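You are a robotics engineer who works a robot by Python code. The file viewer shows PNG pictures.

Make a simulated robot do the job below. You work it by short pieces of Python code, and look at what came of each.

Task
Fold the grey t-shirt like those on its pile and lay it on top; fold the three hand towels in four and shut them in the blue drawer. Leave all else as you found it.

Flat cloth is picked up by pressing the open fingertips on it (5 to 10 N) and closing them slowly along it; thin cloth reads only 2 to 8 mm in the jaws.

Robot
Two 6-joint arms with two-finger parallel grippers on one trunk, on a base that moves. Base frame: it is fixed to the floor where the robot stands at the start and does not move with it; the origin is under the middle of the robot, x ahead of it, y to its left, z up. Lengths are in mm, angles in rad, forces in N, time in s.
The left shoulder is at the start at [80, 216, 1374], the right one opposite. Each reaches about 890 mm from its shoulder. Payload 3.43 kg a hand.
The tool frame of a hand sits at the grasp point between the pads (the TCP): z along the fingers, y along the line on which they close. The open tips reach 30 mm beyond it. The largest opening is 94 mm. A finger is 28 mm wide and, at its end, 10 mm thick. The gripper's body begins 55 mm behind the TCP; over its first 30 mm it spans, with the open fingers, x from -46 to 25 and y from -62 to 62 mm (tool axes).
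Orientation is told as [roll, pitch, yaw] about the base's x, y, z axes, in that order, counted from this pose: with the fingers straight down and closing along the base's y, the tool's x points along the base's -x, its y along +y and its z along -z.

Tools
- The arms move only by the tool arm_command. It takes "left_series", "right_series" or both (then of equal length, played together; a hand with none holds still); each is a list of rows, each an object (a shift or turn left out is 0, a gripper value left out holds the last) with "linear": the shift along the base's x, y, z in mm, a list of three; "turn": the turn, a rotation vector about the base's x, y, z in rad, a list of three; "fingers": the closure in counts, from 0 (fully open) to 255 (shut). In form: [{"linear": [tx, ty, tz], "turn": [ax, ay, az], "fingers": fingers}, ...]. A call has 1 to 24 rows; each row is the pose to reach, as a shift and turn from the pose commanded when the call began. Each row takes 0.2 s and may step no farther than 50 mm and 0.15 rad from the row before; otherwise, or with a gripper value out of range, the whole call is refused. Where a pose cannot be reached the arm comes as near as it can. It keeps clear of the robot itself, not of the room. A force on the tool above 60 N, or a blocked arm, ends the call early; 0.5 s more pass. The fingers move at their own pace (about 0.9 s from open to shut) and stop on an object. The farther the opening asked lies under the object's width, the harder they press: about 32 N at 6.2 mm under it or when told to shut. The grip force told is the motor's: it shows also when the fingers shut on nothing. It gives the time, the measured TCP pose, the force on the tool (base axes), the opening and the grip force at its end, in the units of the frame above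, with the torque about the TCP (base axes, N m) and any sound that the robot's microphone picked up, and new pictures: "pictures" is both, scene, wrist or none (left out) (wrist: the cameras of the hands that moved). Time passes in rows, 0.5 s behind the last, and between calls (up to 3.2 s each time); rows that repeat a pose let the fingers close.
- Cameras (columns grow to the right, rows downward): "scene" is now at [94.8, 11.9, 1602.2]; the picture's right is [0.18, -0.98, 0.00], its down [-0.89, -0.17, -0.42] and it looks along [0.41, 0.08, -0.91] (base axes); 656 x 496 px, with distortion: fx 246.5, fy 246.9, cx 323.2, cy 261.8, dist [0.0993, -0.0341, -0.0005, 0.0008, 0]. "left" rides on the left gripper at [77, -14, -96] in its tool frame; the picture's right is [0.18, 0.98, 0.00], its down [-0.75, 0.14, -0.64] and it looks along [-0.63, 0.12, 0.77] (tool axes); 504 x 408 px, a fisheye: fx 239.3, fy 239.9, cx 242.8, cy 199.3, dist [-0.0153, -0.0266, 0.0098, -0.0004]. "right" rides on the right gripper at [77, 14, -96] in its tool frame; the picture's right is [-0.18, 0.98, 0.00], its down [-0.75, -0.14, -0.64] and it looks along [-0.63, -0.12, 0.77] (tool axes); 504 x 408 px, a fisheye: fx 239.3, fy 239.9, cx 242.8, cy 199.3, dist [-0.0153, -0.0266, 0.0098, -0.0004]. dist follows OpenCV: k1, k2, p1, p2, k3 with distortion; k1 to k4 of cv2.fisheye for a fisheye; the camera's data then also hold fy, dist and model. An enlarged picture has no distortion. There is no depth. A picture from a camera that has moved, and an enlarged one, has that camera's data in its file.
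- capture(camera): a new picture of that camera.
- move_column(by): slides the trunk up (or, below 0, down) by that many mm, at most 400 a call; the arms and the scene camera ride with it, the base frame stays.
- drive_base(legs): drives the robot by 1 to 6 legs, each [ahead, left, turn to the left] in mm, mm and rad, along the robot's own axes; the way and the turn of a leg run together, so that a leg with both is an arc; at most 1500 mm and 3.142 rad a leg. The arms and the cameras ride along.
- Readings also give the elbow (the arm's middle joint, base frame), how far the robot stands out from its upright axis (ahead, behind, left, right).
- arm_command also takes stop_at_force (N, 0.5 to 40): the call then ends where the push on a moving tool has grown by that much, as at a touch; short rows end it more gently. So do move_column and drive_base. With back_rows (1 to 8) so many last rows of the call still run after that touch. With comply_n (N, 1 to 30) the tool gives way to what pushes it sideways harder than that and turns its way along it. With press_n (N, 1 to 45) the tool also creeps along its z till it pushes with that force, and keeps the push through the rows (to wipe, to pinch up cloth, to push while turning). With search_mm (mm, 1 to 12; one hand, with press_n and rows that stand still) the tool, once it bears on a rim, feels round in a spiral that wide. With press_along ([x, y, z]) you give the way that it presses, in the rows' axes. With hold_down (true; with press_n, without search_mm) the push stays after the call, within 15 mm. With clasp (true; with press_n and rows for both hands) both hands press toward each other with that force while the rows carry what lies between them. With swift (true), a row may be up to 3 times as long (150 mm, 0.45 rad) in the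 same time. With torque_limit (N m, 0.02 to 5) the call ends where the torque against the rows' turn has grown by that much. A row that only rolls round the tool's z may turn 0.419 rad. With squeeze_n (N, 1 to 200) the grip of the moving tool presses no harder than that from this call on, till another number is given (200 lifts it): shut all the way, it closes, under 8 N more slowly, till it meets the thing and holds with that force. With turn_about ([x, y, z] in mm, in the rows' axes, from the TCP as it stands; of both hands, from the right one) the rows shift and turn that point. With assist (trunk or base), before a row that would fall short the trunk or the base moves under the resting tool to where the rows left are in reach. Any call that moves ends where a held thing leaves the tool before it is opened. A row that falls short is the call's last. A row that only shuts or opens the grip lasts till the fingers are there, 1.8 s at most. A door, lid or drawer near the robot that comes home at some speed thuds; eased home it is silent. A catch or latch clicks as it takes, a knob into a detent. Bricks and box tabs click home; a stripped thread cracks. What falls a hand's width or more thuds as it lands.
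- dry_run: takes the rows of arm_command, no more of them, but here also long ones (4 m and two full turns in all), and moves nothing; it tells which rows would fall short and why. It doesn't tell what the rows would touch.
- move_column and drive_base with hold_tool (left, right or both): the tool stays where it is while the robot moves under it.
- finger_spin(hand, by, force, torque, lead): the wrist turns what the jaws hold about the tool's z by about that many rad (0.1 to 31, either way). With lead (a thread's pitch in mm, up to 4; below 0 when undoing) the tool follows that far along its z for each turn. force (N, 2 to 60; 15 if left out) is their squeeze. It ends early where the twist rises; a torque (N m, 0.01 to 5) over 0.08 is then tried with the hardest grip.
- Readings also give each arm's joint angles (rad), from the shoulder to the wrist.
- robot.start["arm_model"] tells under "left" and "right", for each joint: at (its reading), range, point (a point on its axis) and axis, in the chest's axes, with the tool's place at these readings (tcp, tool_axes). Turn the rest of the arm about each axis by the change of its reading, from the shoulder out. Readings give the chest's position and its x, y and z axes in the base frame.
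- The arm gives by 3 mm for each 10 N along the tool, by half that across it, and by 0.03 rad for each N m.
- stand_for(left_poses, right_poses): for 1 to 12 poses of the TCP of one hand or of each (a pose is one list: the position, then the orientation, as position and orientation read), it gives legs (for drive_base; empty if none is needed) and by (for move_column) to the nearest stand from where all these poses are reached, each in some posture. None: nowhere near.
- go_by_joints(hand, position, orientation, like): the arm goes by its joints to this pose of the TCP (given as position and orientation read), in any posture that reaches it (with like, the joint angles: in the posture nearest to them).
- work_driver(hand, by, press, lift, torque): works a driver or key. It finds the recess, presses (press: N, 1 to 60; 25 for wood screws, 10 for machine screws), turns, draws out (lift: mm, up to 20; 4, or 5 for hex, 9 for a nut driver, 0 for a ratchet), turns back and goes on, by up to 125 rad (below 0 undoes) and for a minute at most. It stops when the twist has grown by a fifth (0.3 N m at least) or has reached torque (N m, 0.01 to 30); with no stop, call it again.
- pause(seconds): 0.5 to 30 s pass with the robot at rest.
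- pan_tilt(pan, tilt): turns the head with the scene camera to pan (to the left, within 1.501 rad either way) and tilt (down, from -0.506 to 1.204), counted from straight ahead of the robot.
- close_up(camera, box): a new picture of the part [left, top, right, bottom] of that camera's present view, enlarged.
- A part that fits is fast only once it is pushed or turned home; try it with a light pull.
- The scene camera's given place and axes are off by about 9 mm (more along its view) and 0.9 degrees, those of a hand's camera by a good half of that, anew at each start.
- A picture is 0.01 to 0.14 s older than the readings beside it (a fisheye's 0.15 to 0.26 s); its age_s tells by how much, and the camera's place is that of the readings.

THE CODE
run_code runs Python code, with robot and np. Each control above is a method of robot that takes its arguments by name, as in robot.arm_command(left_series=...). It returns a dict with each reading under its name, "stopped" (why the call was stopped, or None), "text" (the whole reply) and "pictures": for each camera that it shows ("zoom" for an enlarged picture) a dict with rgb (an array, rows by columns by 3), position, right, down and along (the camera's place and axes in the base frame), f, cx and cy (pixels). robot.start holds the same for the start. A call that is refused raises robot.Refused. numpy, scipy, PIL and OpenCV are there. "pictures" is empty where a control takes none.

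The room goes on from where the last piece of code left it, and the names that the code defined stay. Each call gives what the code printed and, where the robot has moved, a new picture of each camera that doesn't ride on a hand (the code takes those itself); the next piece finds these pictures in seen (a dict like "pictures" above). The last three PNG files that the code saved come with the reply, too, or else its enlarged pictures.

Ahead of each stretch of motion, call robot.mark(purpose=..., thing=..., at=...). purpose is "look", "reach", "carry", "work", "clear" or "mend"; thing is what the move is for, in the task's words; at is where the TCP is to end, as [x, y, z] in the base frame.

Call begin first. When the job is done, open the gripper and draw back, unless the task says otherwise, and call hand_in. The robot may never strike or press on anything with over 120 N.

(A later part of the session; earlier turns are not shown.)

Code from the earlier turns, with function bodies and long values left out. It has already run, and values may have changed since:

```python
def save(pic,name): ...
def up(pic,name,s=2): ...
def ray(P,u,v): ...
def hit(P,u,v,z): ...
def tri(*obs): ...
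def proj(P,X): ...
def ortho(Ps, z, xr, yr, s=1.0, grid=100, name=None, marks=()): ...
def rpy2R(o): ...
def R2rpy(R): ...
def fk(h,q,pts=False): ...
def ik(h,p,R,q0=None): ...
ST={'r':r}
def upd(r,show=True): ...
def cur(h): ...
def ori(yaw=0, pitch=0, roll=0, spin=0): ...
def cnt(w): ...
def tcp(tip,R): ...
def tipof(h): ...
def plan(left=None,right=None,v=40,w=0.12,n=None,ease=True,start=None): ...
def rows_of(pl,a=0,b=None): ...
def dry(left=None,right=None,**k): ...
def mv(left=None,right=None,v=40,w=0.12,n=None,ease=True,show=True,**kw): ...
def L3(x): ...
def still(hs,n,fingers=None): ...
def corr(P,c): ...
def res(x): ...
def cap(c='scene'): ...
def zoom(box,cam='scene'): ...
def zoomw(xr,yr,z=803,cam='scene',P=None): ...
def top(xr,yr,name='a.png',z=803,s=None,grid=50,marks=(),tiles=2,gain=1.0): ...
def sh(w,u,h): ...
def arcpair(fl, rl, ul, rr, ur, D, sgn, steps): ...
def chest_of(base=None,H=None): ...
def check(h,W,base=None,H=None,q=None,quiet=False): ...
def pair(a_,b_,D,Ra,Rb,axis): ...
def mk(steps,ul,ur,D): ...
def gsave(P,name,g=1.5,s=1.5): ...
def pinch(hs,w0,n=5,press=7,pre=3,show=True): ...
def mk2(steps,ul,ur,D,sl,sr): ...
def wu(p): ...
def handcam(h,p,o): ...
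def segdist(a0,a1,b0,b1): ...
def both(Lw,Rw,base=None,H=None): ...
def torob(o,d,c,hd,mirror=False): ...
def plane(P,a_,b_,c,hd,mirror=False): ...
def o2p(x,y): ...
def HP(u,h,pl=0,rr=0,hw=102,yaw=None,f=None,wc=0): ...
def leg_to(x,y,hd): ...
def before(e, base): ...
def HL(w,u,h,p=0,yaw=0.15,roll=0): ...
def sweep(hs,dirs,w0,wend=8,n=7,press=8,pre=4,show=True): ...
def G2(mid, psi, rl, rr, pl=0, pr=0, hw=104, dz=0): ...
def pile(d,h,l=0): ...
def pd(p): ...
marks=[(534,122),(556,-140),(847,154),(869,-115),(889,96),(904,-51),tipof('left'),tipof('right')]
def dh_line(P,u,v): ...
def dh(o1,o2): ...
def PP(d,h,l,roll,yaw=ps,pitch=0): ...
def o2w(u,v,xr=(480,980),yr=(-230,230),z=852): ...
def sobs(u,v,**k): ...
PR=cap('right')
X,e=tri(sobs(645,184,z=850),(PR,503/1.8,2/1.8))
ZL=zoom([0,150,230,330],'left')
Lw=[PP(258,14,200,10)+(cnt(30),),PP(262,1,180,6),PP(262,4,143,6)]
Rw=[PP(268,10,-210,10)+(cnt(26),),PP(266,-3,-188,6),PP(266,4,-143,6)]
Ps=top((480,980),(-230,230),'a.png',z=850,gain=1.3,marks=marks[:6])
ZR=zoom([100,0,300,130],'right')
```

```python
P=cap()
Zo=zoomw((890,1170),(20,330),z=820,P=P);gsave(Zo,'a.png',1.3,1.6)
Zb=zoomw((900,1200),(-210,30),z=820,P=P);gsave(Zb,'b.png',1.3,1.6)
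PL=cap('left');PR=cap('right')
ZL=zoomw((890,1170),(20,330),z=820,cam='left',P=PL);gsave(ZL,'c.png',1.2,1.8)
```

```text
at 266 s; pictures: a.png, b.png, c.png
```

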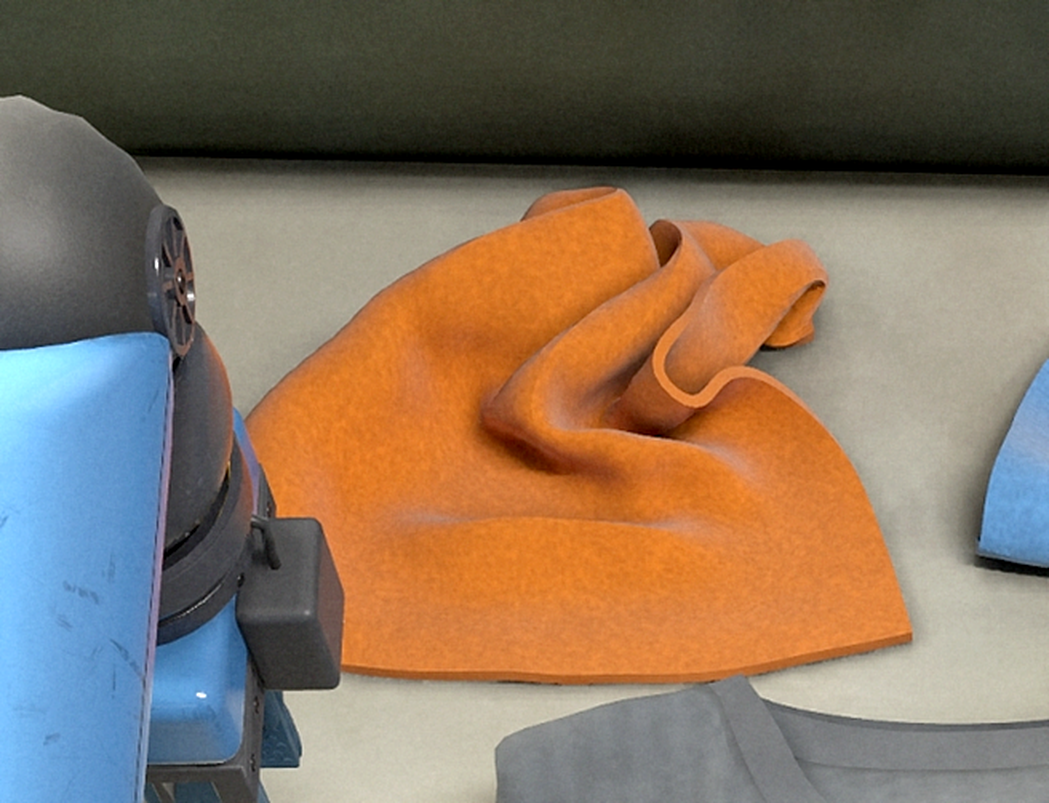

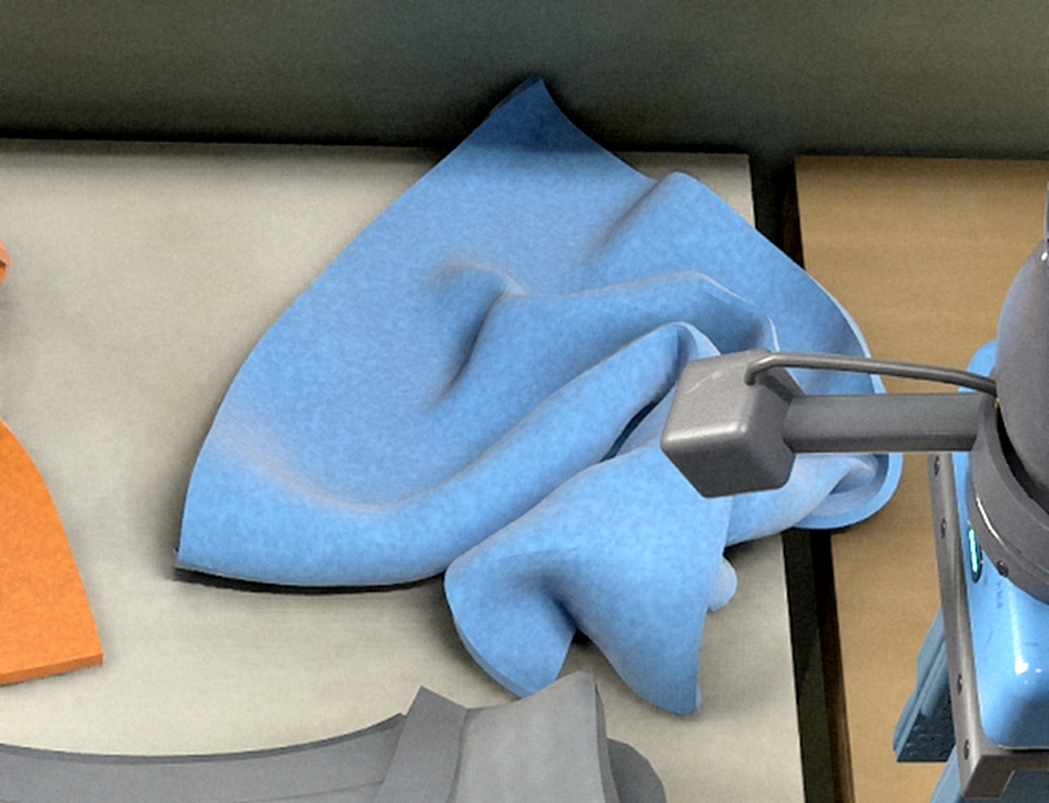

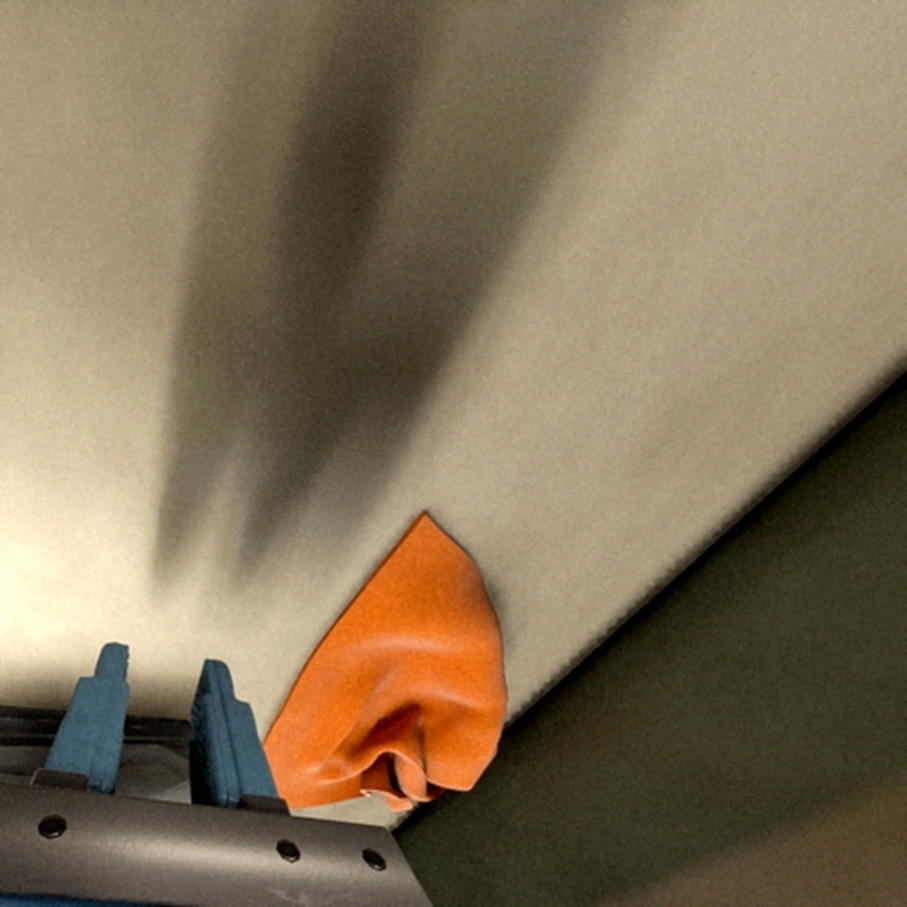

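```python
Ps=top((860,1200),(0,360),'a.png',z=805,gain=1.2)
PL=cap('left')
print(hit(ZL,426/1.8,513/1.8,805))
def TP(x,y,z,roll=0,yaw=-np.pi/2,pitch=0,f=None):
    R=ori(yaw,pitch,roll);return (tcp([x,y,z],R),R)+(() if f is None else (cnt(f),))
S1=(228,175,0.055)
for H in (1335,1290,1250):
    print(H);both([TP(945,285,840,8),TP(945,285,800)],[TP(957,62,840,8),TP(957,62,800)],base=S1,H=H)
```

```text
[924.206 314.383 805.   ]
1335
err 0.0 0.0 [-0.23  0.96  0.46 -0.03 -1.28 -1.39] [-0.11  0.85  0.67 -0.02 -1.39  1.73] gap 223 elb z 1157 1124
err 29.4 20.3 [-0.22  1.03  0.22  0.   -1.15 -1.4 ] [-0.1   1.02  0.22 -0.   -1.17  1.72] gap 231 elb z 1180 1179
1290
err 0.0 0.0 [-0.23  0.9   0.72 -0.02 -1.48 -1.39] [-0.11  0.83  0.85 -0.02 -1.55  1.73] gap 223 elb z 1095 1074
err 16.1 7.0 [-0.22  1.09  0.22  0.   -1.26 -1.4 ] [-0.1   1.09  0.22 -0.   -1.28  1.72] gap 227 elb z 1156 1155
1250
err 0.0 0.0 [-0.23  0.9   0.84 -0.02 -1.61 -1.4 ] [-0.11  0.84  0.96 -0.02 -1.66  1.73] gap 223 elb z 1054 1036
err 6.3 0.0 [-0.22  1.15  0.22  0.   -1.35 -1.4 ] [-0.1   1.04  0.44 -0.   -1.48  1.72] gap 225 elb z 1136 1100
at 266 s; pictures: a.png
```

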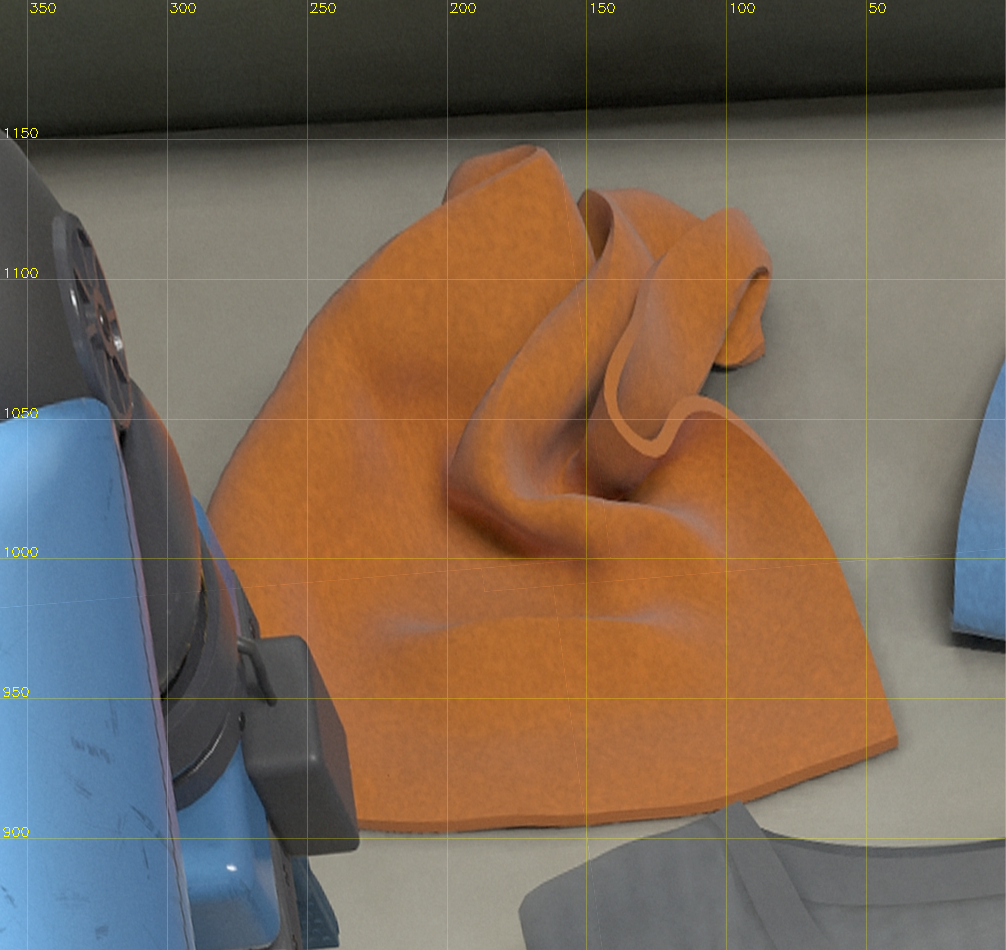

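```python
H1=1200;dzc=1335-H1
yl=-np.pi/2-0.30;yr=-np.pi/2+0.30
both([TP(900,288,900,20,yl),TP(930,284,860,14,yl),TP(943,280,830,4,yl),TP(943,280,798,0,yl)],[TP(900,62,915,20,yr),TP(937,68,870,16,yr),TP(955,72,830,4,yr),TP(955,72,798,0,yr)],base=S1,H=H1)
Lw=[before(TP(895,288,905+dzc,22,yl,f=44),S1)];Rw=[PP(262,110,-200,14),before(TP(895,62,918+dzc,22,yr,f=44),S1)]
Lw=[PP(262,100,205,14)]+Lw
print(Lw[-1][0],Rw[-1][0])
t=dry(Lw,Rw,v=45)
print(leg_to(*S1))
```

```text
err 0.0 0.0 [-0.21  0.71  1.54  0.05 -1.91 -1.69] [-0.09  0.68  1.67  0.06 -2.    1.45] gap 245 elb z 949 941
err 0.0 0.0 [-0.22  0.81  1.23  0.03 -1.8  -1.7 ] [-0.1   0.75  1.38  0.04 -1.85  1.44] gap 230 elb z 977 959
err 0.0 0.0 [-0.23  0.99  0.8   0.01 -1.72 -1.7 ] [-0.11  0.93  0.92  0.01 -1.78  1.44] gap 212 elb z 1032 1013
err 0.0 0.0 [-0.23  1.1   0.48  0.   -1.58 -1.7 ] [-0.11  1.    0.68 -0.   -1.68  1.44] gap 208 elb z 1068 1035
[ 790.306  108.658 1067.816] [ 797.749 -123.865 1080.816]
7 rows: every row is in reach
[104.1, 196.7, -0.032]
at 266 s; pictures: scene
```

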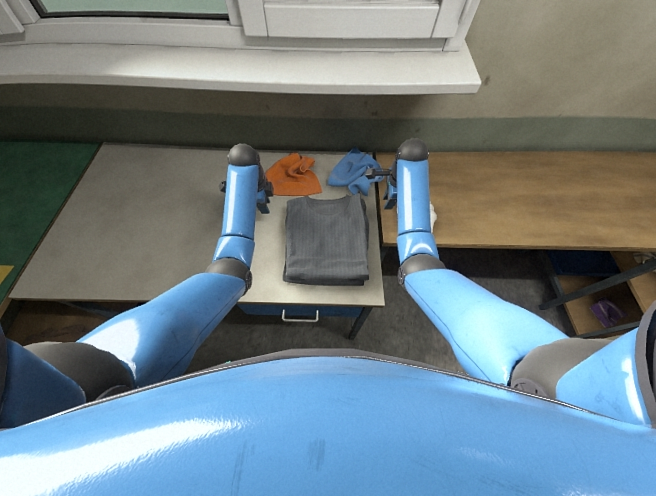

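```python
S1=(231,192,0.055);H1=1228;dzc=1335-H1
both([TP(905,288,915,20,yl),TP(930,284,860,14,yl),TP(943,280,830,4,yl),TP(943,280,798,0,yl)],[TP(905,62,925,20,yr),TP(937,68,870,16,yr),TP(955,72,830,4,yr),TP(955,72,798,0,yr)],base=S1,H=H1)
```

```text
err 0.0 0.0 [-0.24  0.7   1.51  0.04 -1.87 -1.67] [-0.06  0.65  1.66  0.07 -1.96  1.42] gap 244 elb z 975 961
err 0.0 0.0 [-0.24  0.78  1.2   0.03 -1.73 -1.67] [-0.07  0.7   1.38  0.05 -1.8   1.41] gap 230 elb z 997 974
err 0.0 0.0 [-0.25  0.98  0.73  0.01 -1.64 -1.67] [-0.08  0.89  0.91  0.01 -1.73  1.41] gap 212 elb z 1057 1029
err 1.4 0.0 [-0.26  1.18  0.22  0.   -1.39 -1.67] [-0.09  0.97  0.65 -0.   -1.62  1.41] gap 209 elb z 1124 1054
at 266 s; pictures: none, as the robot has not moved
```

```python
S1=(232,208,0.055);H1=1220;dzc=1335-H1
robot.mark(purpose='reach',thing='orange hand towel, its two near corners',at=[945,280,832])
Lw=[PP(262,100,205,14),before(TP(900,288,912+dzc,20,yl,f=44),S1)];Rw=[PP(262,110,-200,14),before(TP(900,62,925+dzc,20,yr,f=44),S1)]
Lw[0]+=(cnt(44),);Rw[0]+=(cnt(44),)
mv(Lw,Rw,v=45,show=False)
upd(robot.drive_base(legs=[leg_to(*S1)]))
if not ST['r']['stopped']:
    upd(robot.move_column(by=-dzc))
    print(ST['r']['left_elbow'],ST['r']['right_elbow'],tipof('left'),tipof('right'))
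    PL=cap('left');PR=cap('right');gsave(PL,'b.png',1.2,1.8);gsave(PR,'c.png',1.2,1.8)
    ortho([PL],805,(860,1060),(180,380),4,20,'a.png')
```

```text
t=270.1 stop=None base=[231.8, 210.9, 0.058] chest=[230.9, 205.6, 1334.8]
 left: p=[889.2, 289.8, 1055.5] o=[0.354, 0.004, -1.867] F=[1.2, 1.1, 1.5] w=44.1 g=0.1 q=[-0.276, 0.7, 0.0, 1.532, 0.026, -1.878, -1.635]
 right: p=[889.5, 58.8, 1068.5] o=[0.351, -0.002, -1.271] F=[0.2, 0.4, 1.2] w=44.1 g=0.0 q=[-0.03, 0.642, 0.0, 1.696, 0.075, -1.995, 1.4]
t=272.1 stop=None base=[232.0, 211.4, 0.058] chest=[231.9, 209.0, 1219.9]
 left: p=[889.7, 292.8, 940.4] o=[0.354, 0.002, -1.866] F=[1.5, 2.0, 1.3] w=44.1 g=0.1 q=[-0.276, 0.7, 0.0, 1.532, 0.026, -1.88, -1.635]
 right: p=[890.2, 61.8, 953.8] o=[0.349, -0.004, -1.271] F=[0.7, -0.1, -1.0] w=44.1 g=0.2 q=[-0.03, 0.642, 0.0, 1.698, 0.075, -1.997, 1.4]
[555.0, 372.0, 967.0] [570.0, 20.0, 952.0] [899.666 289.828 912.26 ] [900.034  64.722 925.609]
at 272 s; pictures: scene, b.png, c.png, a.png
```

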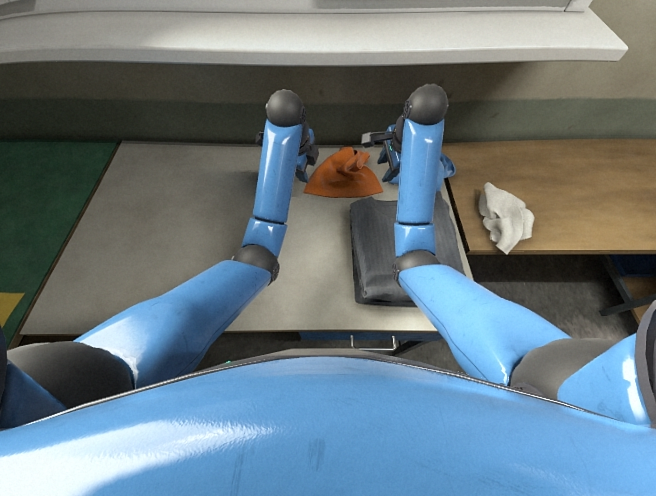

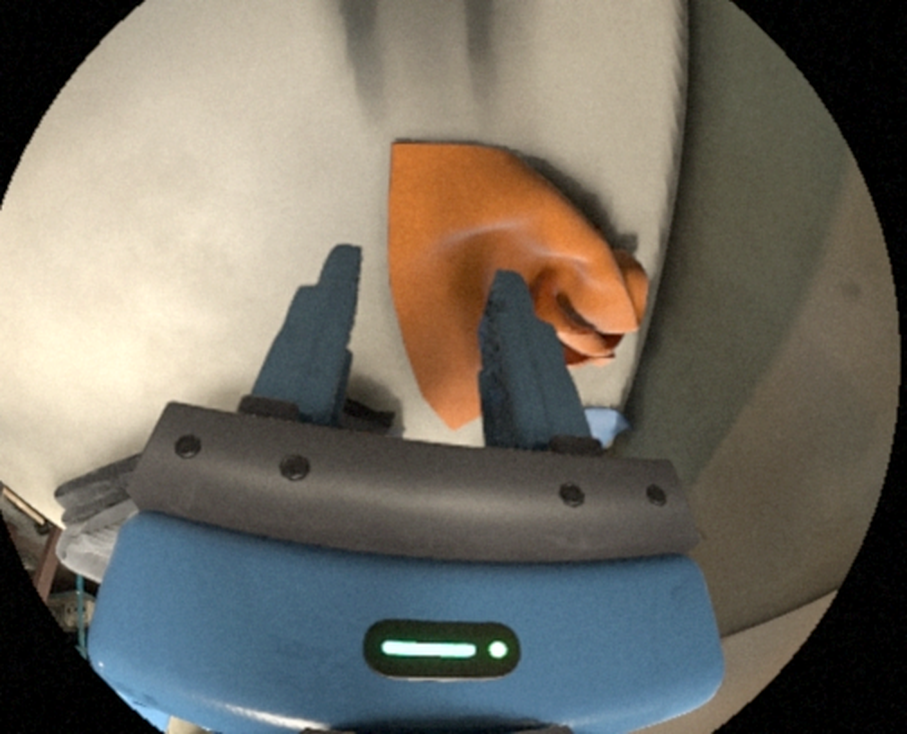

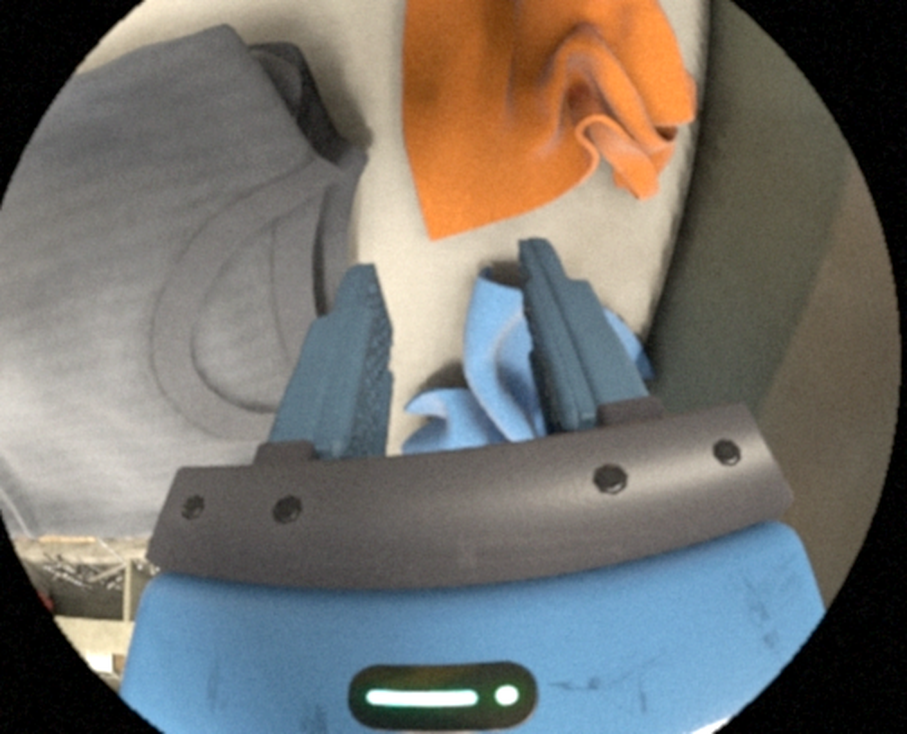

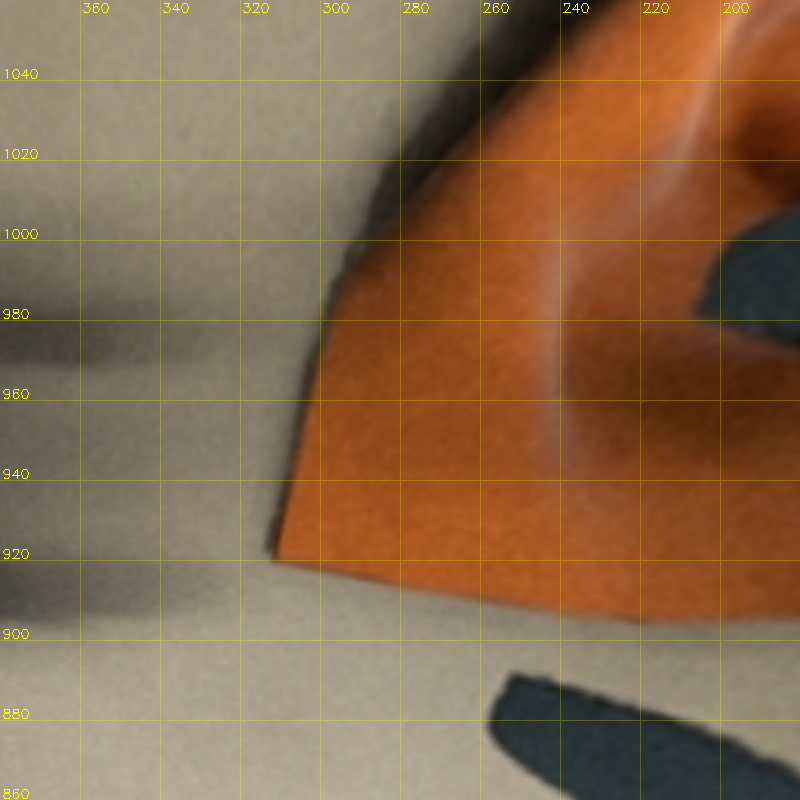

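```python
ortho([PR],805,(860,1060),(-20,180),4,20,'a.png')
P=cap();Zw=zoomw((690,1020),(-430,-230),z=820,P=P);gsave(Zw,'b.png',0.8,1.5)
ZR=zoom([210,130,380,270],'right');gsave(ZR,'c.png',1.1,1.6)
```

```text
at 272 s; pictures: a.png, b.png, c.png
```

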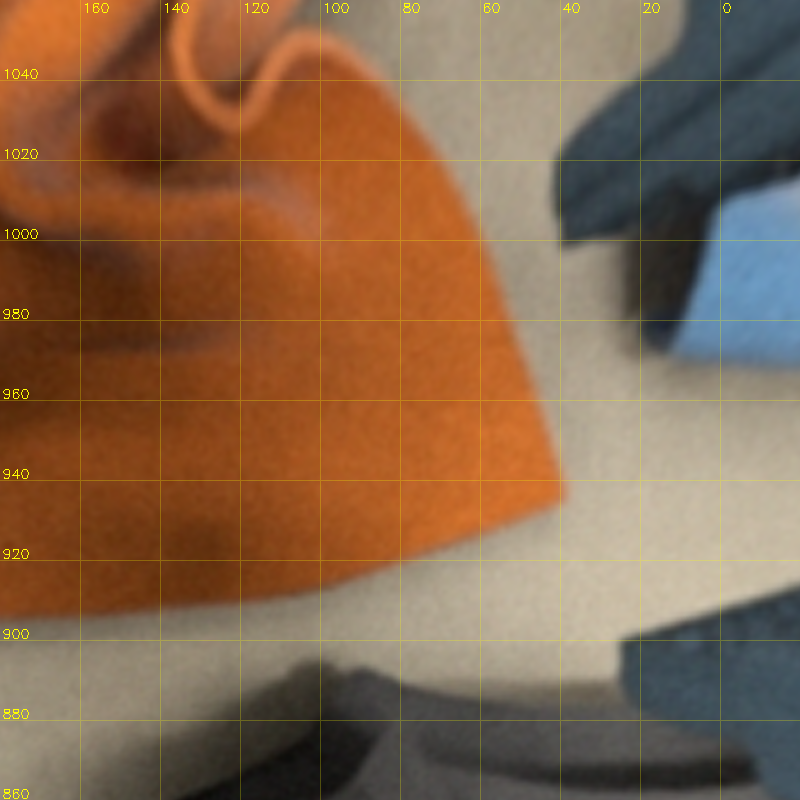

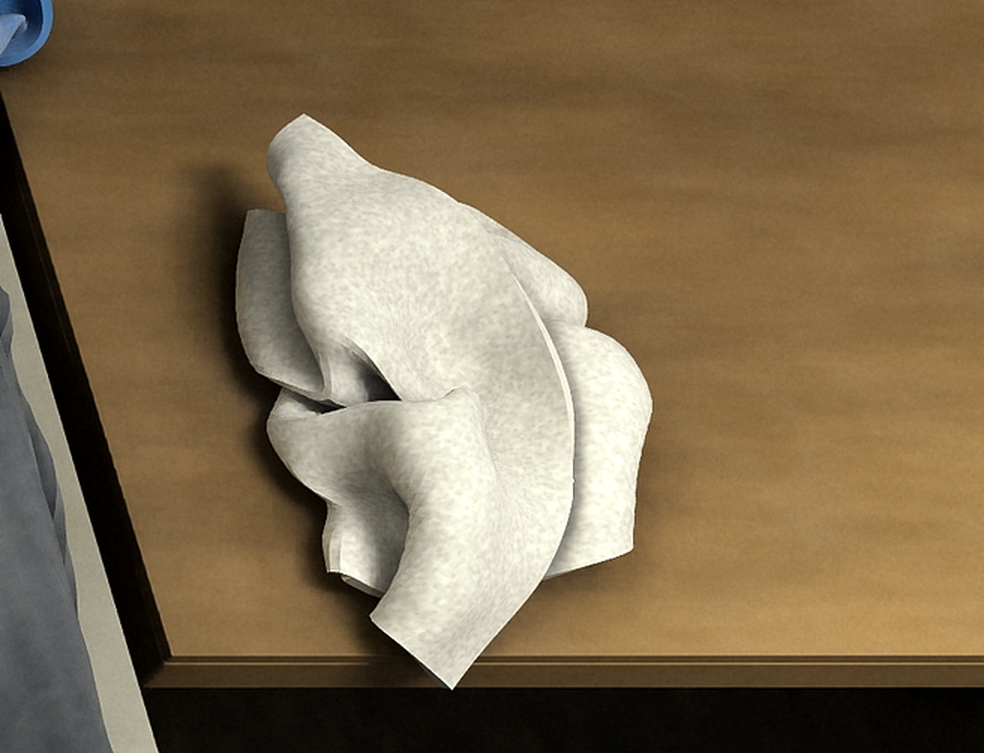

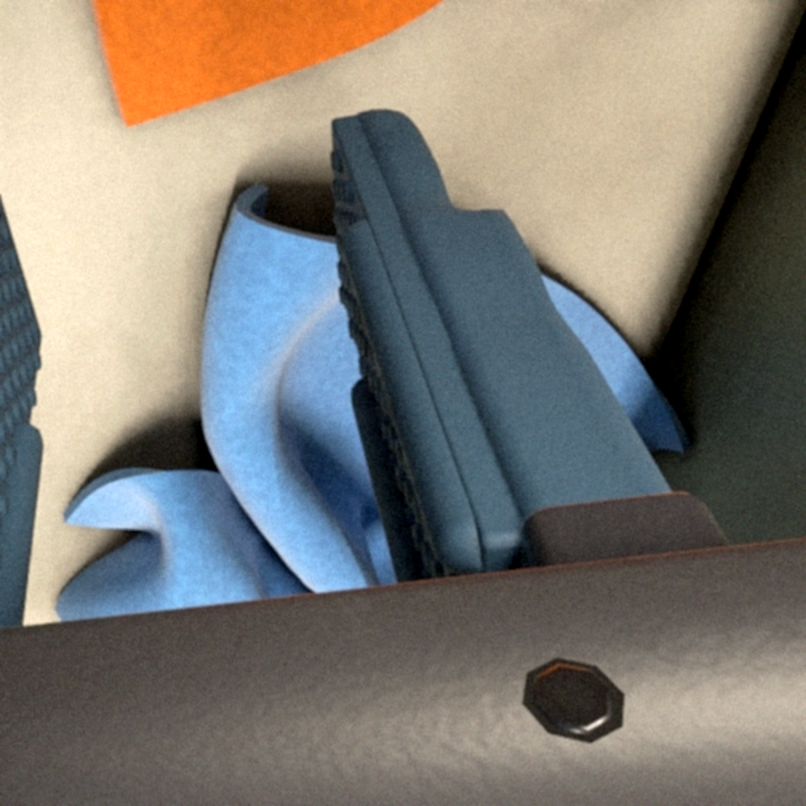

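```python
yl=-np.pi/2-0.20;yr=-np.pi/2+0.33
Lw=[TP(930,287,860,14,yl),TP(944,285.4,828,4,yl),TP(945.4,285.4,807,0,yl)];Rw=[TP(938,65,872,16,yr),TP(956,66.6,830,4,yr),TP(957.4,66.6,807,0,yr)]
t=dry(Lw+[TP(945.4,285.4,799,0,yl)],Rw+[TP(957.4,66.6,799,0,yr)],v=25)
if 'every row' in t:
    mv(Lw,Rw,v=25)
    upd(robot.arm_command(**still(['left','right'],4),press_n=7))
    PL=cap('left');PR=cap('right');gsave(PL,'b.png',1.2,1.6);gsave(PR,'c.png',1.2,1.6)
```

```text
8 rows: left hand would fall short: row 8 (row 8: the arm is stretched; short by 9.0 mm and 0.0 rad; the last pose is in reach with the trunk moved by -50.0 mm; with assist the robot looks for a place from which the rows are in reach)
at 272 s; pictures: scene
```

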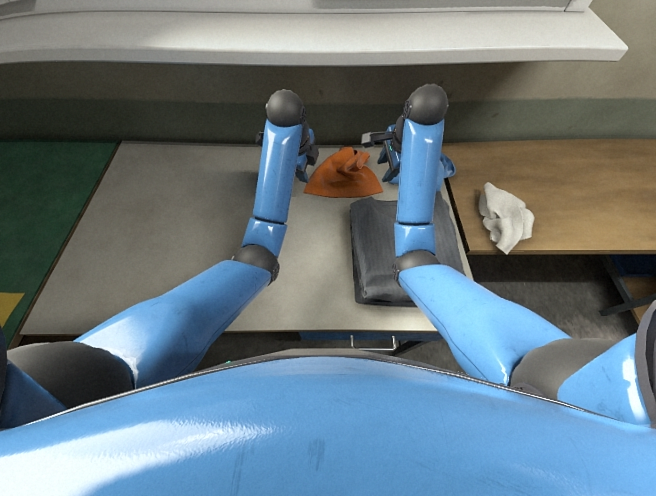

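```python
Lw=[TP(930,287,875,12,yl),TP(945.4,285.4,843,1,yl)];Rw=[TP(938,65,885,14,yr),TP(957.4,66.6,843,1,yr)]
both([TP(945.4,285.4,799,1,yl)],[TP(957.4,66.6,799,1,yr)],H=1185)
t=dry(Lw,Rw,v=25)
if 'every row' in t:
    mv(Lw,Rw,v=25,show=False)
    upd(robot.move_column(by=-35))
    print(tipof('left'),tipof('right'))
    print(robot.dry_run(left_series=[{'linear':[0,0,-10]}],right_series=[{'linear':[0,0,-10]}])['text'])
    PL=cap('left');PR=cap('right');gsave(PL,'b.png',1.2,1.6);gsave(PR,'c.png',1.2,1.6)
```

```text
err 0.0 0.0 [-0.28  1.09  0.54 -0.   -1.61 -1.55] [-0.05  0.94  0.84  0.   -1.77  1.35] gap 220 elb z 1051 1002
6 rows: every row is in reach
t=275.4 stop=None base=[232.0, 211.4, 0.058] chest=[231.6, 209.0, 1185.3]
 left: p=[944.9, 284.9, 837.8] o=[0.021, -0.002, -1.771] F=[0.3, -0.5, 1.3] w=44.1 g=0.1 q=[-0.276, 1.084, 0.0, 0.585, 0.002, -1.648, -1.553]
 right: p=[956.7, 65.4, 838.7] o=[0.023, 0.0, -1.239] F=[0.6, -0.1, -0.4] w=44.1 g=0.1 q=[-0.047, 0.942, 0.0, 0.874, 0.005, -1.796, 1.344]
[945.505 284.716 807.807] [957.352  65.625 808.708]
every row is in reach
at 275 s; pictures: scene, b.png, c.png
```

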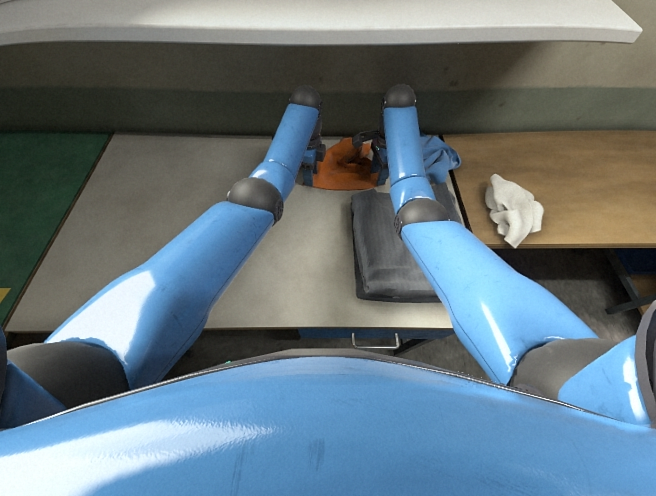

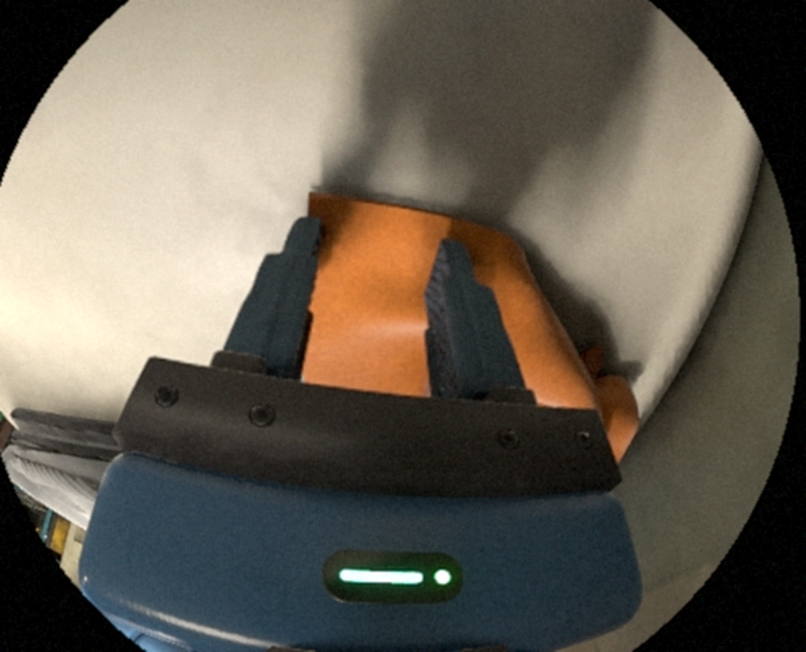

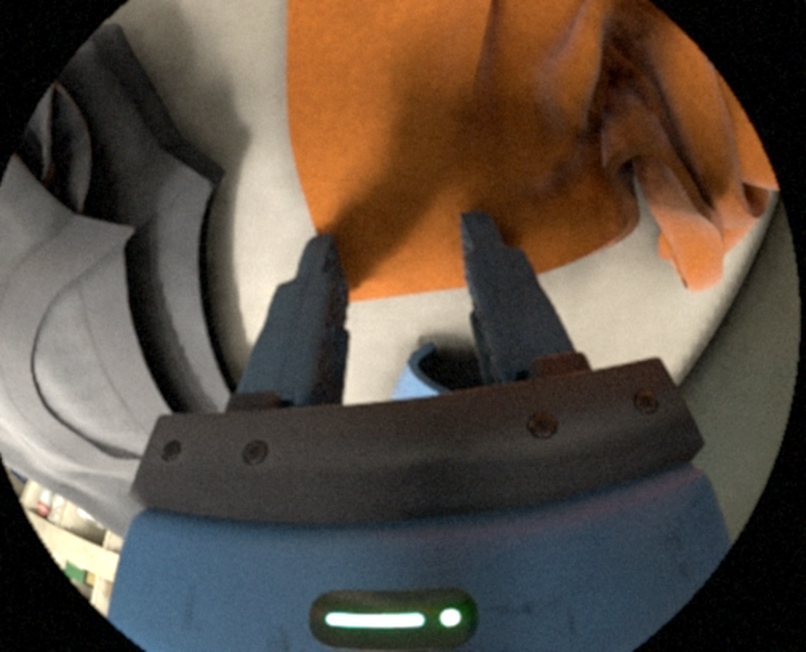

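```python
robot.mark(purpose='work',thing='orange hand towel: pinch its corners',at=[945,285,833])
pinch(['left','right'],44,pre=3,press=7)
PL=cap('left');PR=cap('right');gsave(PL,'b.png',1.2,1.6);gsave(PR,'c.png',1.2,1.6)
gsave(zoom([190,80,330,200],'left'),'a.png',1.3,1.5)
```

```text
t=276.1 stop=None base=[232.0, 211.4, 0.058] chest=[230.9, 209.1, 1185.5]
 left: p=[945.1, 284.9, 834.5] o=[0.021, -0.002, -1.771] F=[1.4, 0.0, 3.5] w=44.1 g=0.1 q=[-0.276, 1.089, 0.0, 0.56, 0.002, -1.628, -1.553]
 right: p=[956.8, 65.4, 834.3] o=[0.023, -0.002, -1.239] F=[-0.6, 0.7, 5.9] w=44.1 g=0.0 q=[-0.047, 0.941, 0.0, 0.86, 0.005, -1.78, 1.344]
 left_mean force: [0.9, -0.35, 2.01]
 right_mean force: [-0.27, 0.46, 2.33]
 left joints allow a turn about the tool's z of: [1.396, -4.538]
 right joints allow a turn about the tool's z of: [1.571, -4.363]
t=283.9 stop=None base=[232.0, 211.4, 0.058] chest=[230.4, 209.1, 1185.3]
 left: p=[945.5, 284.4, 833.6] o=[0.026, 0.0, -1.772] F=[2.4, 0.4, 6.8] w=8.4 g=4.5 q=[-0.278, 1.093, 0.0, 0.552, 0.0, -1.62, -1.552]
 right: p=[956.6, 65.6, 834.2] o=[0.024, -0.004, -1.239] F=[-1.6, -0.7, 6.8] w=6.9 g=3.3 q=[-0.047, 0.941, 0.0, 0.86, 0.003, -1.778, 1.344]
 left_mean force: [1.97, 0.59, 6.7]
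 right_mean force: [-1.05, -0.55, 6.91]
 left joints allow a turn about the tool's z of: [1.396, -4.538]
 right joints allow a turn about the tool's z of: [1.571, -4.363]
at 284 s; pictures: scene, b.png, c.png, a.png
```

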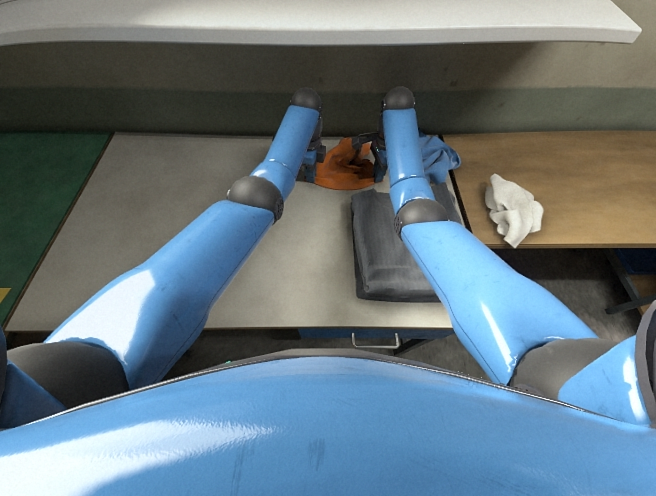

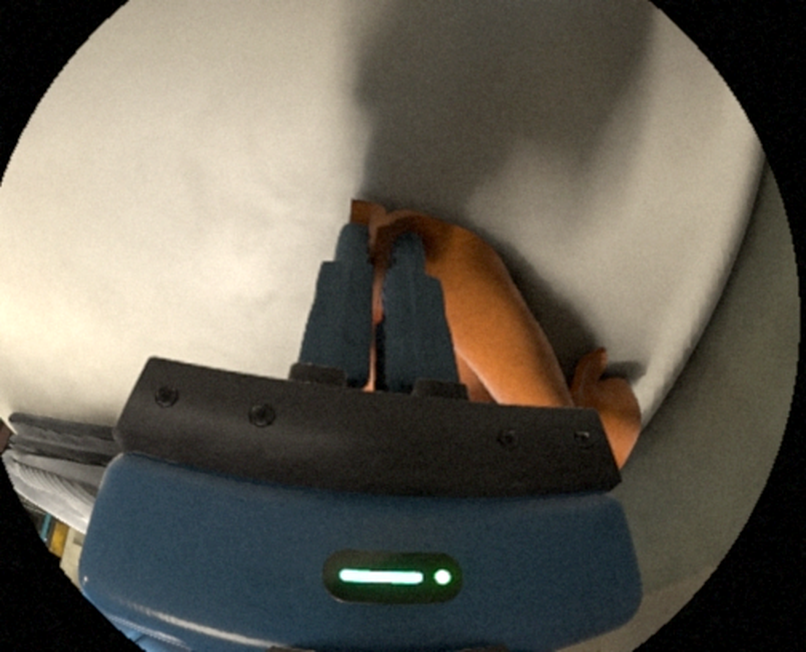

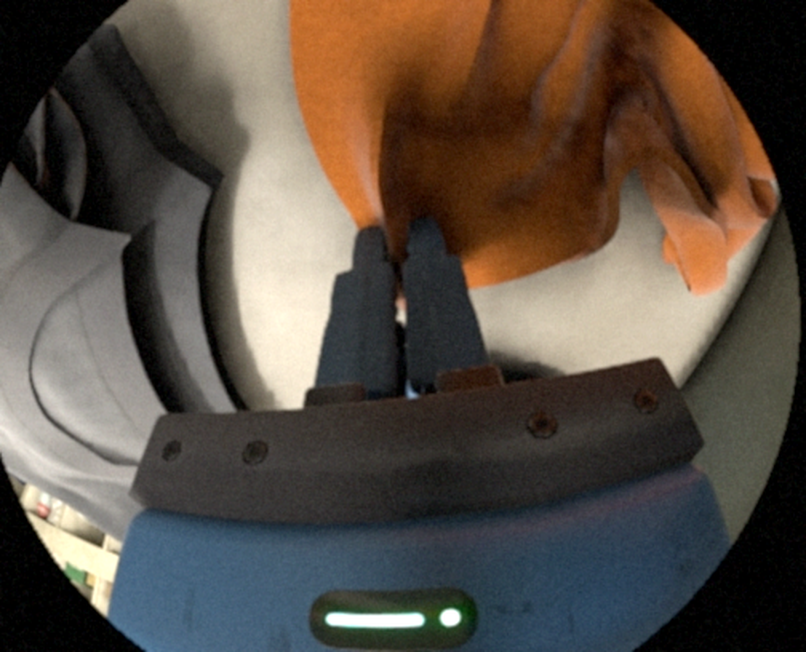

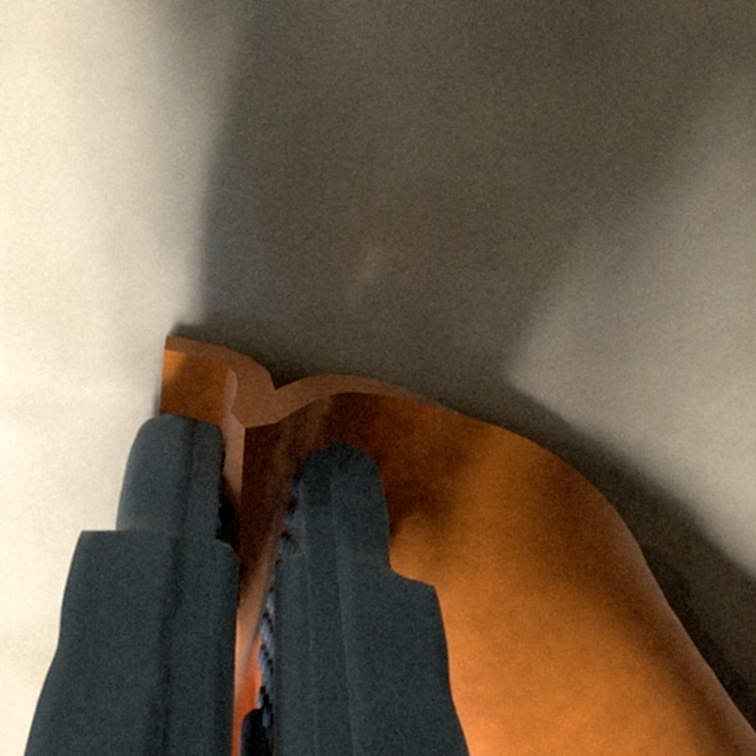

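```python
r=robot.capture(camera='left');print(r['text'][:900])
r=robot.dry_run(left_series=[{'linear':[0,0,10]}]);print(r['text'])
```

```text
taken
every row is in reach
at 284 s; pictures: scene
```

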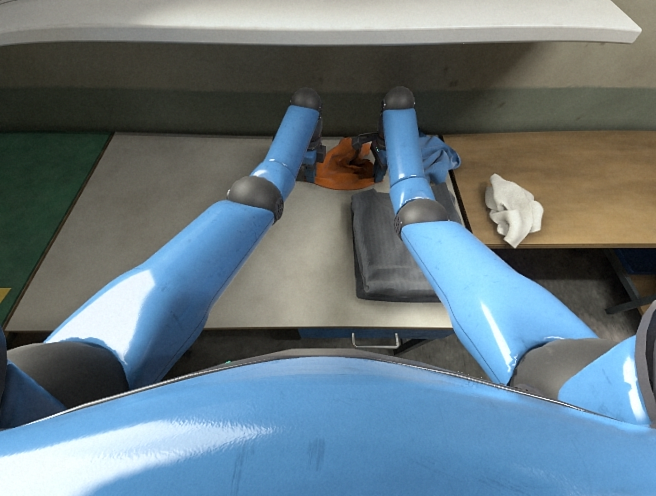

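```python
y0=-np.pi/2+0.055
both([TP(940,286,830,6,yl),TP(905,290,885,24,y0)],[TP(952,64,835,6,yr),TP(917,58,885,24,y0)])
# sill front from the present view
P=cap();Zs=zoom([200,0,460,100]);gsave(Zs,'a.png',1.0,1.3)
for u in (260,320,380):
    print([hit(P,u,v,z).round() for v,z in ((41,1140),(41,1150),(27,1175))])
```

```text
err 0.0 0.0 [-0.28  0.96  0.9  -0.   -1.75 -1.55] [-0.04  0.87  1.09  0.03 -1.86  1.34] gap 227 elb z 1009 981
err 0.0 0.0 [-0.33  0.69  1.55 -0.14 -1.84 -1.3 ] [-0.05  0.63  1.68 -0.02 -1.89  1.61] gap 232 elb z 931 913
[array([ 988.,  383., 1140.]), array([ 964.,  377., 1150.]), array([ 955.,  369., 1175.])]
[array([ 997.,  255., 1140.]), array([ 973.,  253., 1150.]), array([ 964.,  253., 1175.])]
[array([1002.,  127., 1140.]), array([ 978.,  130., 1150.]), array([ 968.,  136., 1175.])]
at 284 s; pictures: a.png
```

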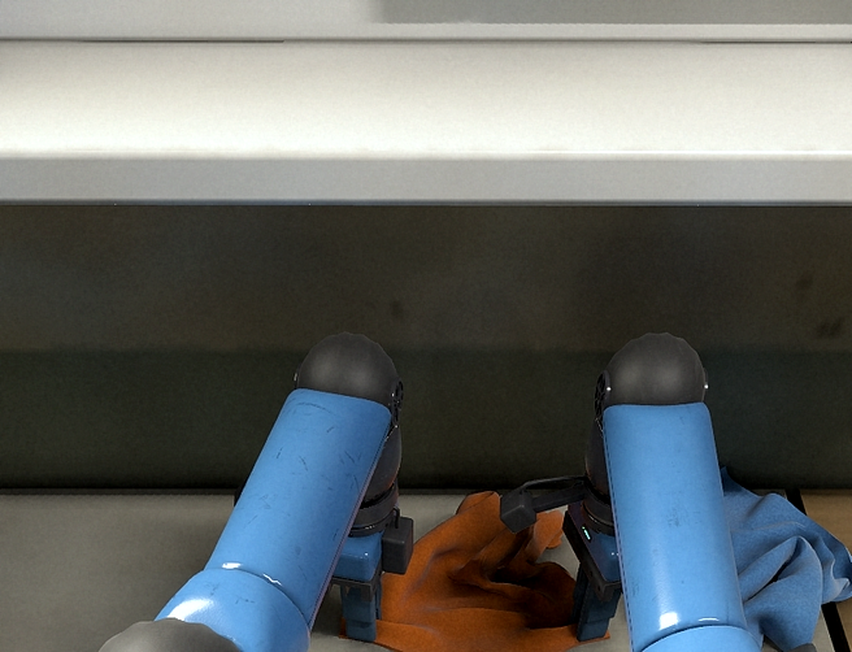

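```python
robot.mark(purpose='carry',thing='orange hand towel: lift it out by two corners',at=[880,175,1280])
Lw=[TP(944,285,815,2,yl,f=0),TP(930,288,838,11,y0-0.1)];Rw=[TP(956,65,816,2,yr,f=0),TP(943,62,838,11,y0+0.12)]
both(Lw,Rw)
mv(Lw,Rw,v=20)
r=ST['r']
if min(r['left_finger_force'],r['right_finger_force'])>15 and min(r['left_gripper_width'],r['right_gripper_width'])>1.5:
    upd(robot.move_column(by=135))
    PL=cap('left');PR=cap('right');gsave(PL,'b.png',1.2,1.6);gsave(PR,'c.png',1.2,1.6)
```

```text
err 0.0 0.0 [-0.28  1.06  0.65 -0.   -1.68 -1.55] [-0.04  0.93  0.91  0.01 -1.81  1.34] gap 222 elb z 1041 1000
err 0.0 0.0 [-0.29  0.86  1.13 -0.04 -1.79 -1.39] [-0.04  0.78  1.28  0.02 -1.86  1.5 ] gap 230 elb z 976 953
t=285.1 stop=None base=[232.0, 211.4, 0.058] chest=[232.4, 209.0, 1185.3]
 left: p=[924.3, 288.4, 861.9] o=[0.176, 0.0, -1.618] F=[-0.2, -0.2, 0.2] w=4.5 g=30.0 q=[-0.29, 0.855, 0.0, 1.114, -0.033, -1.796, -1.396]
 right: p=[937.8, 60.9, 862.6] o=[0.183, 0.005, -1.395] F=[0.5, 0.2, 0.8] w=4.2 g=31.8 q=[-0.038, 0.775, 0.0, 1.272, 0.021, -1.864, 1.497]
 left joints allow a turn about the tool's z of: [1.571, -4.363]
 right joints allow a turn about the tool's z of: [1.396, -4.363]
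t=287.5 stop=None base=[231.9, 211.4, 0.058] chest=[232.7, 209.0, 1319.3]
 left: p=[924.7, 288.1, 996.3] o=[0.181, 0.002, -1.611] F=[-0.7, 0.6, 1.0] w=4.5 g=30.1 q=[-0.291, 0.852, 0.0, 1.119, -0.037, -1.792, -1.389]
 right: p=[937.4, 60.8, 996.4] o=[0.183, 0.005, -1.393] F=[0.8, -0.3, -0.7] w=4.2 g=31.7 q=[-0.038, 0.773, 0.0, 1.274, 0.021, -1.866, 1.497]
at 288 s; pictures: scene, b.png, c.png
```

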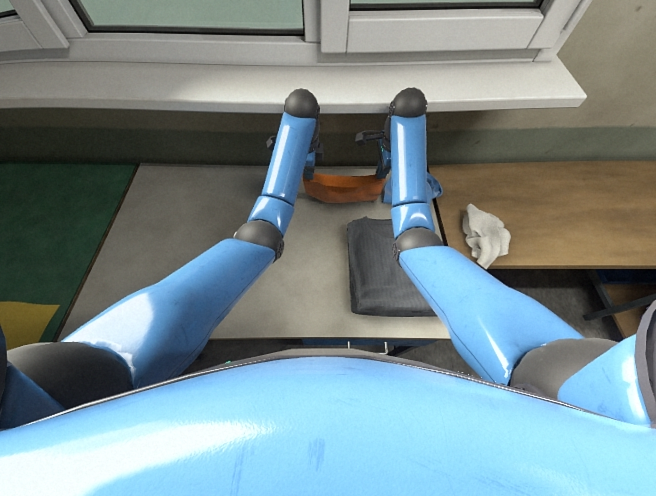

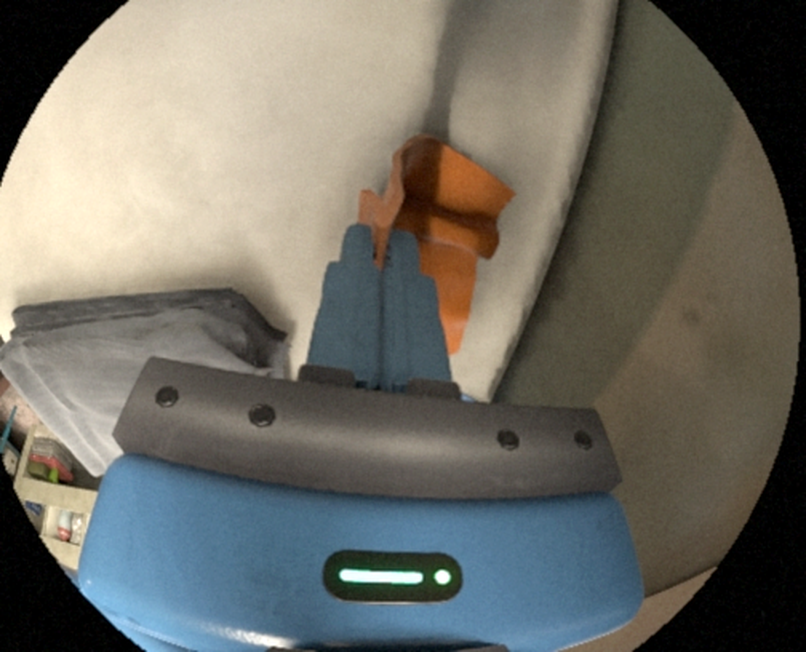

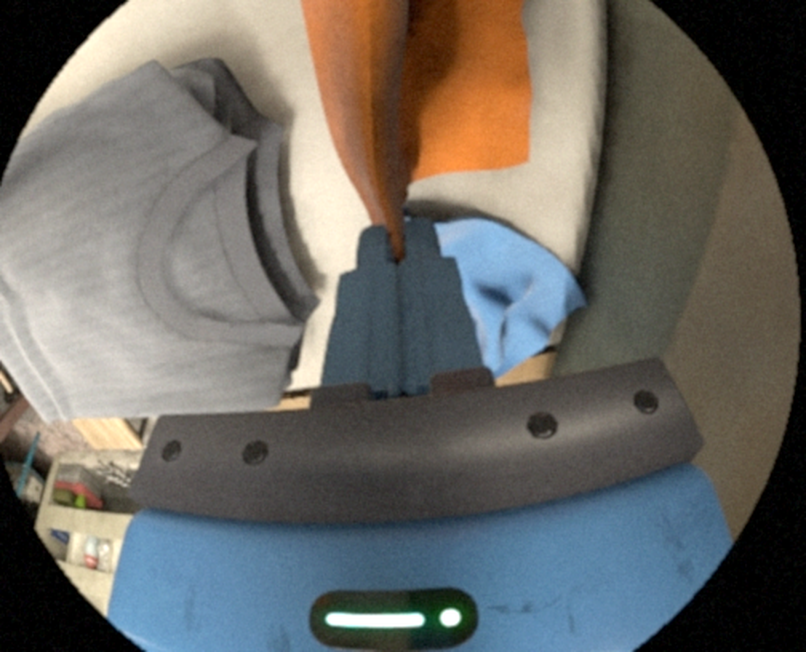

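```python
def GG(x,y,z,roll,hw=120,yaw=0.055,dz=0):
    return G2([x,y,z],yaw-np.pi/2,roll,roll,hw=hw,dz=dz)
W=[GG(912,180,1000,24,117),GG(885,195,1060,40,120)]
t=dry([w[0] for w in W],[w[1] for w in W],v=30)
if 'every row' in t:
    mv([w[0] for w in W],[w[1] for w in W],v=30,show=False)
    upd(robot.move_column(by=130))
    P=cap();Z=zoomw((860,920),(20,370),z=1000,P=P)
    Z=zoom([260,110,420,250]);gsave(Z,'a.png',1.2,1.5)
    PL=cap('left');PR=cap('right');gsave(PL,'b.png',1.2,1.6);gsave(PR,'c.png',1.2,1.6)
```

```text
7 rows: every row is in reach
t=292.1 stop=None base=[231.9, 211.4, 0.058] chest=[232.3, 209.0, 1449.1]
 left: p=[858.2, 313.8, 1213.5] o=[0.7, -0.004, -1.522] F=[-0.2, -0.5, 1.6] w=4.5 g=30.6 q=[-0.333, 0.513, 0.0, 1.927, -0.209, -1.761, -1.356]
 right: p=[871.8, 75.0, 1214.2] o=[0.7, 0.005, -1.518] F=[0.1, 4.1, 0.2] w=4.2 g=31.7 q=[-0.106, 0.471, 0.0, 2.011, -0.07, -1.785, 1.646]
at 294 s; pictures: scene, a.png, b.png, c.png
```

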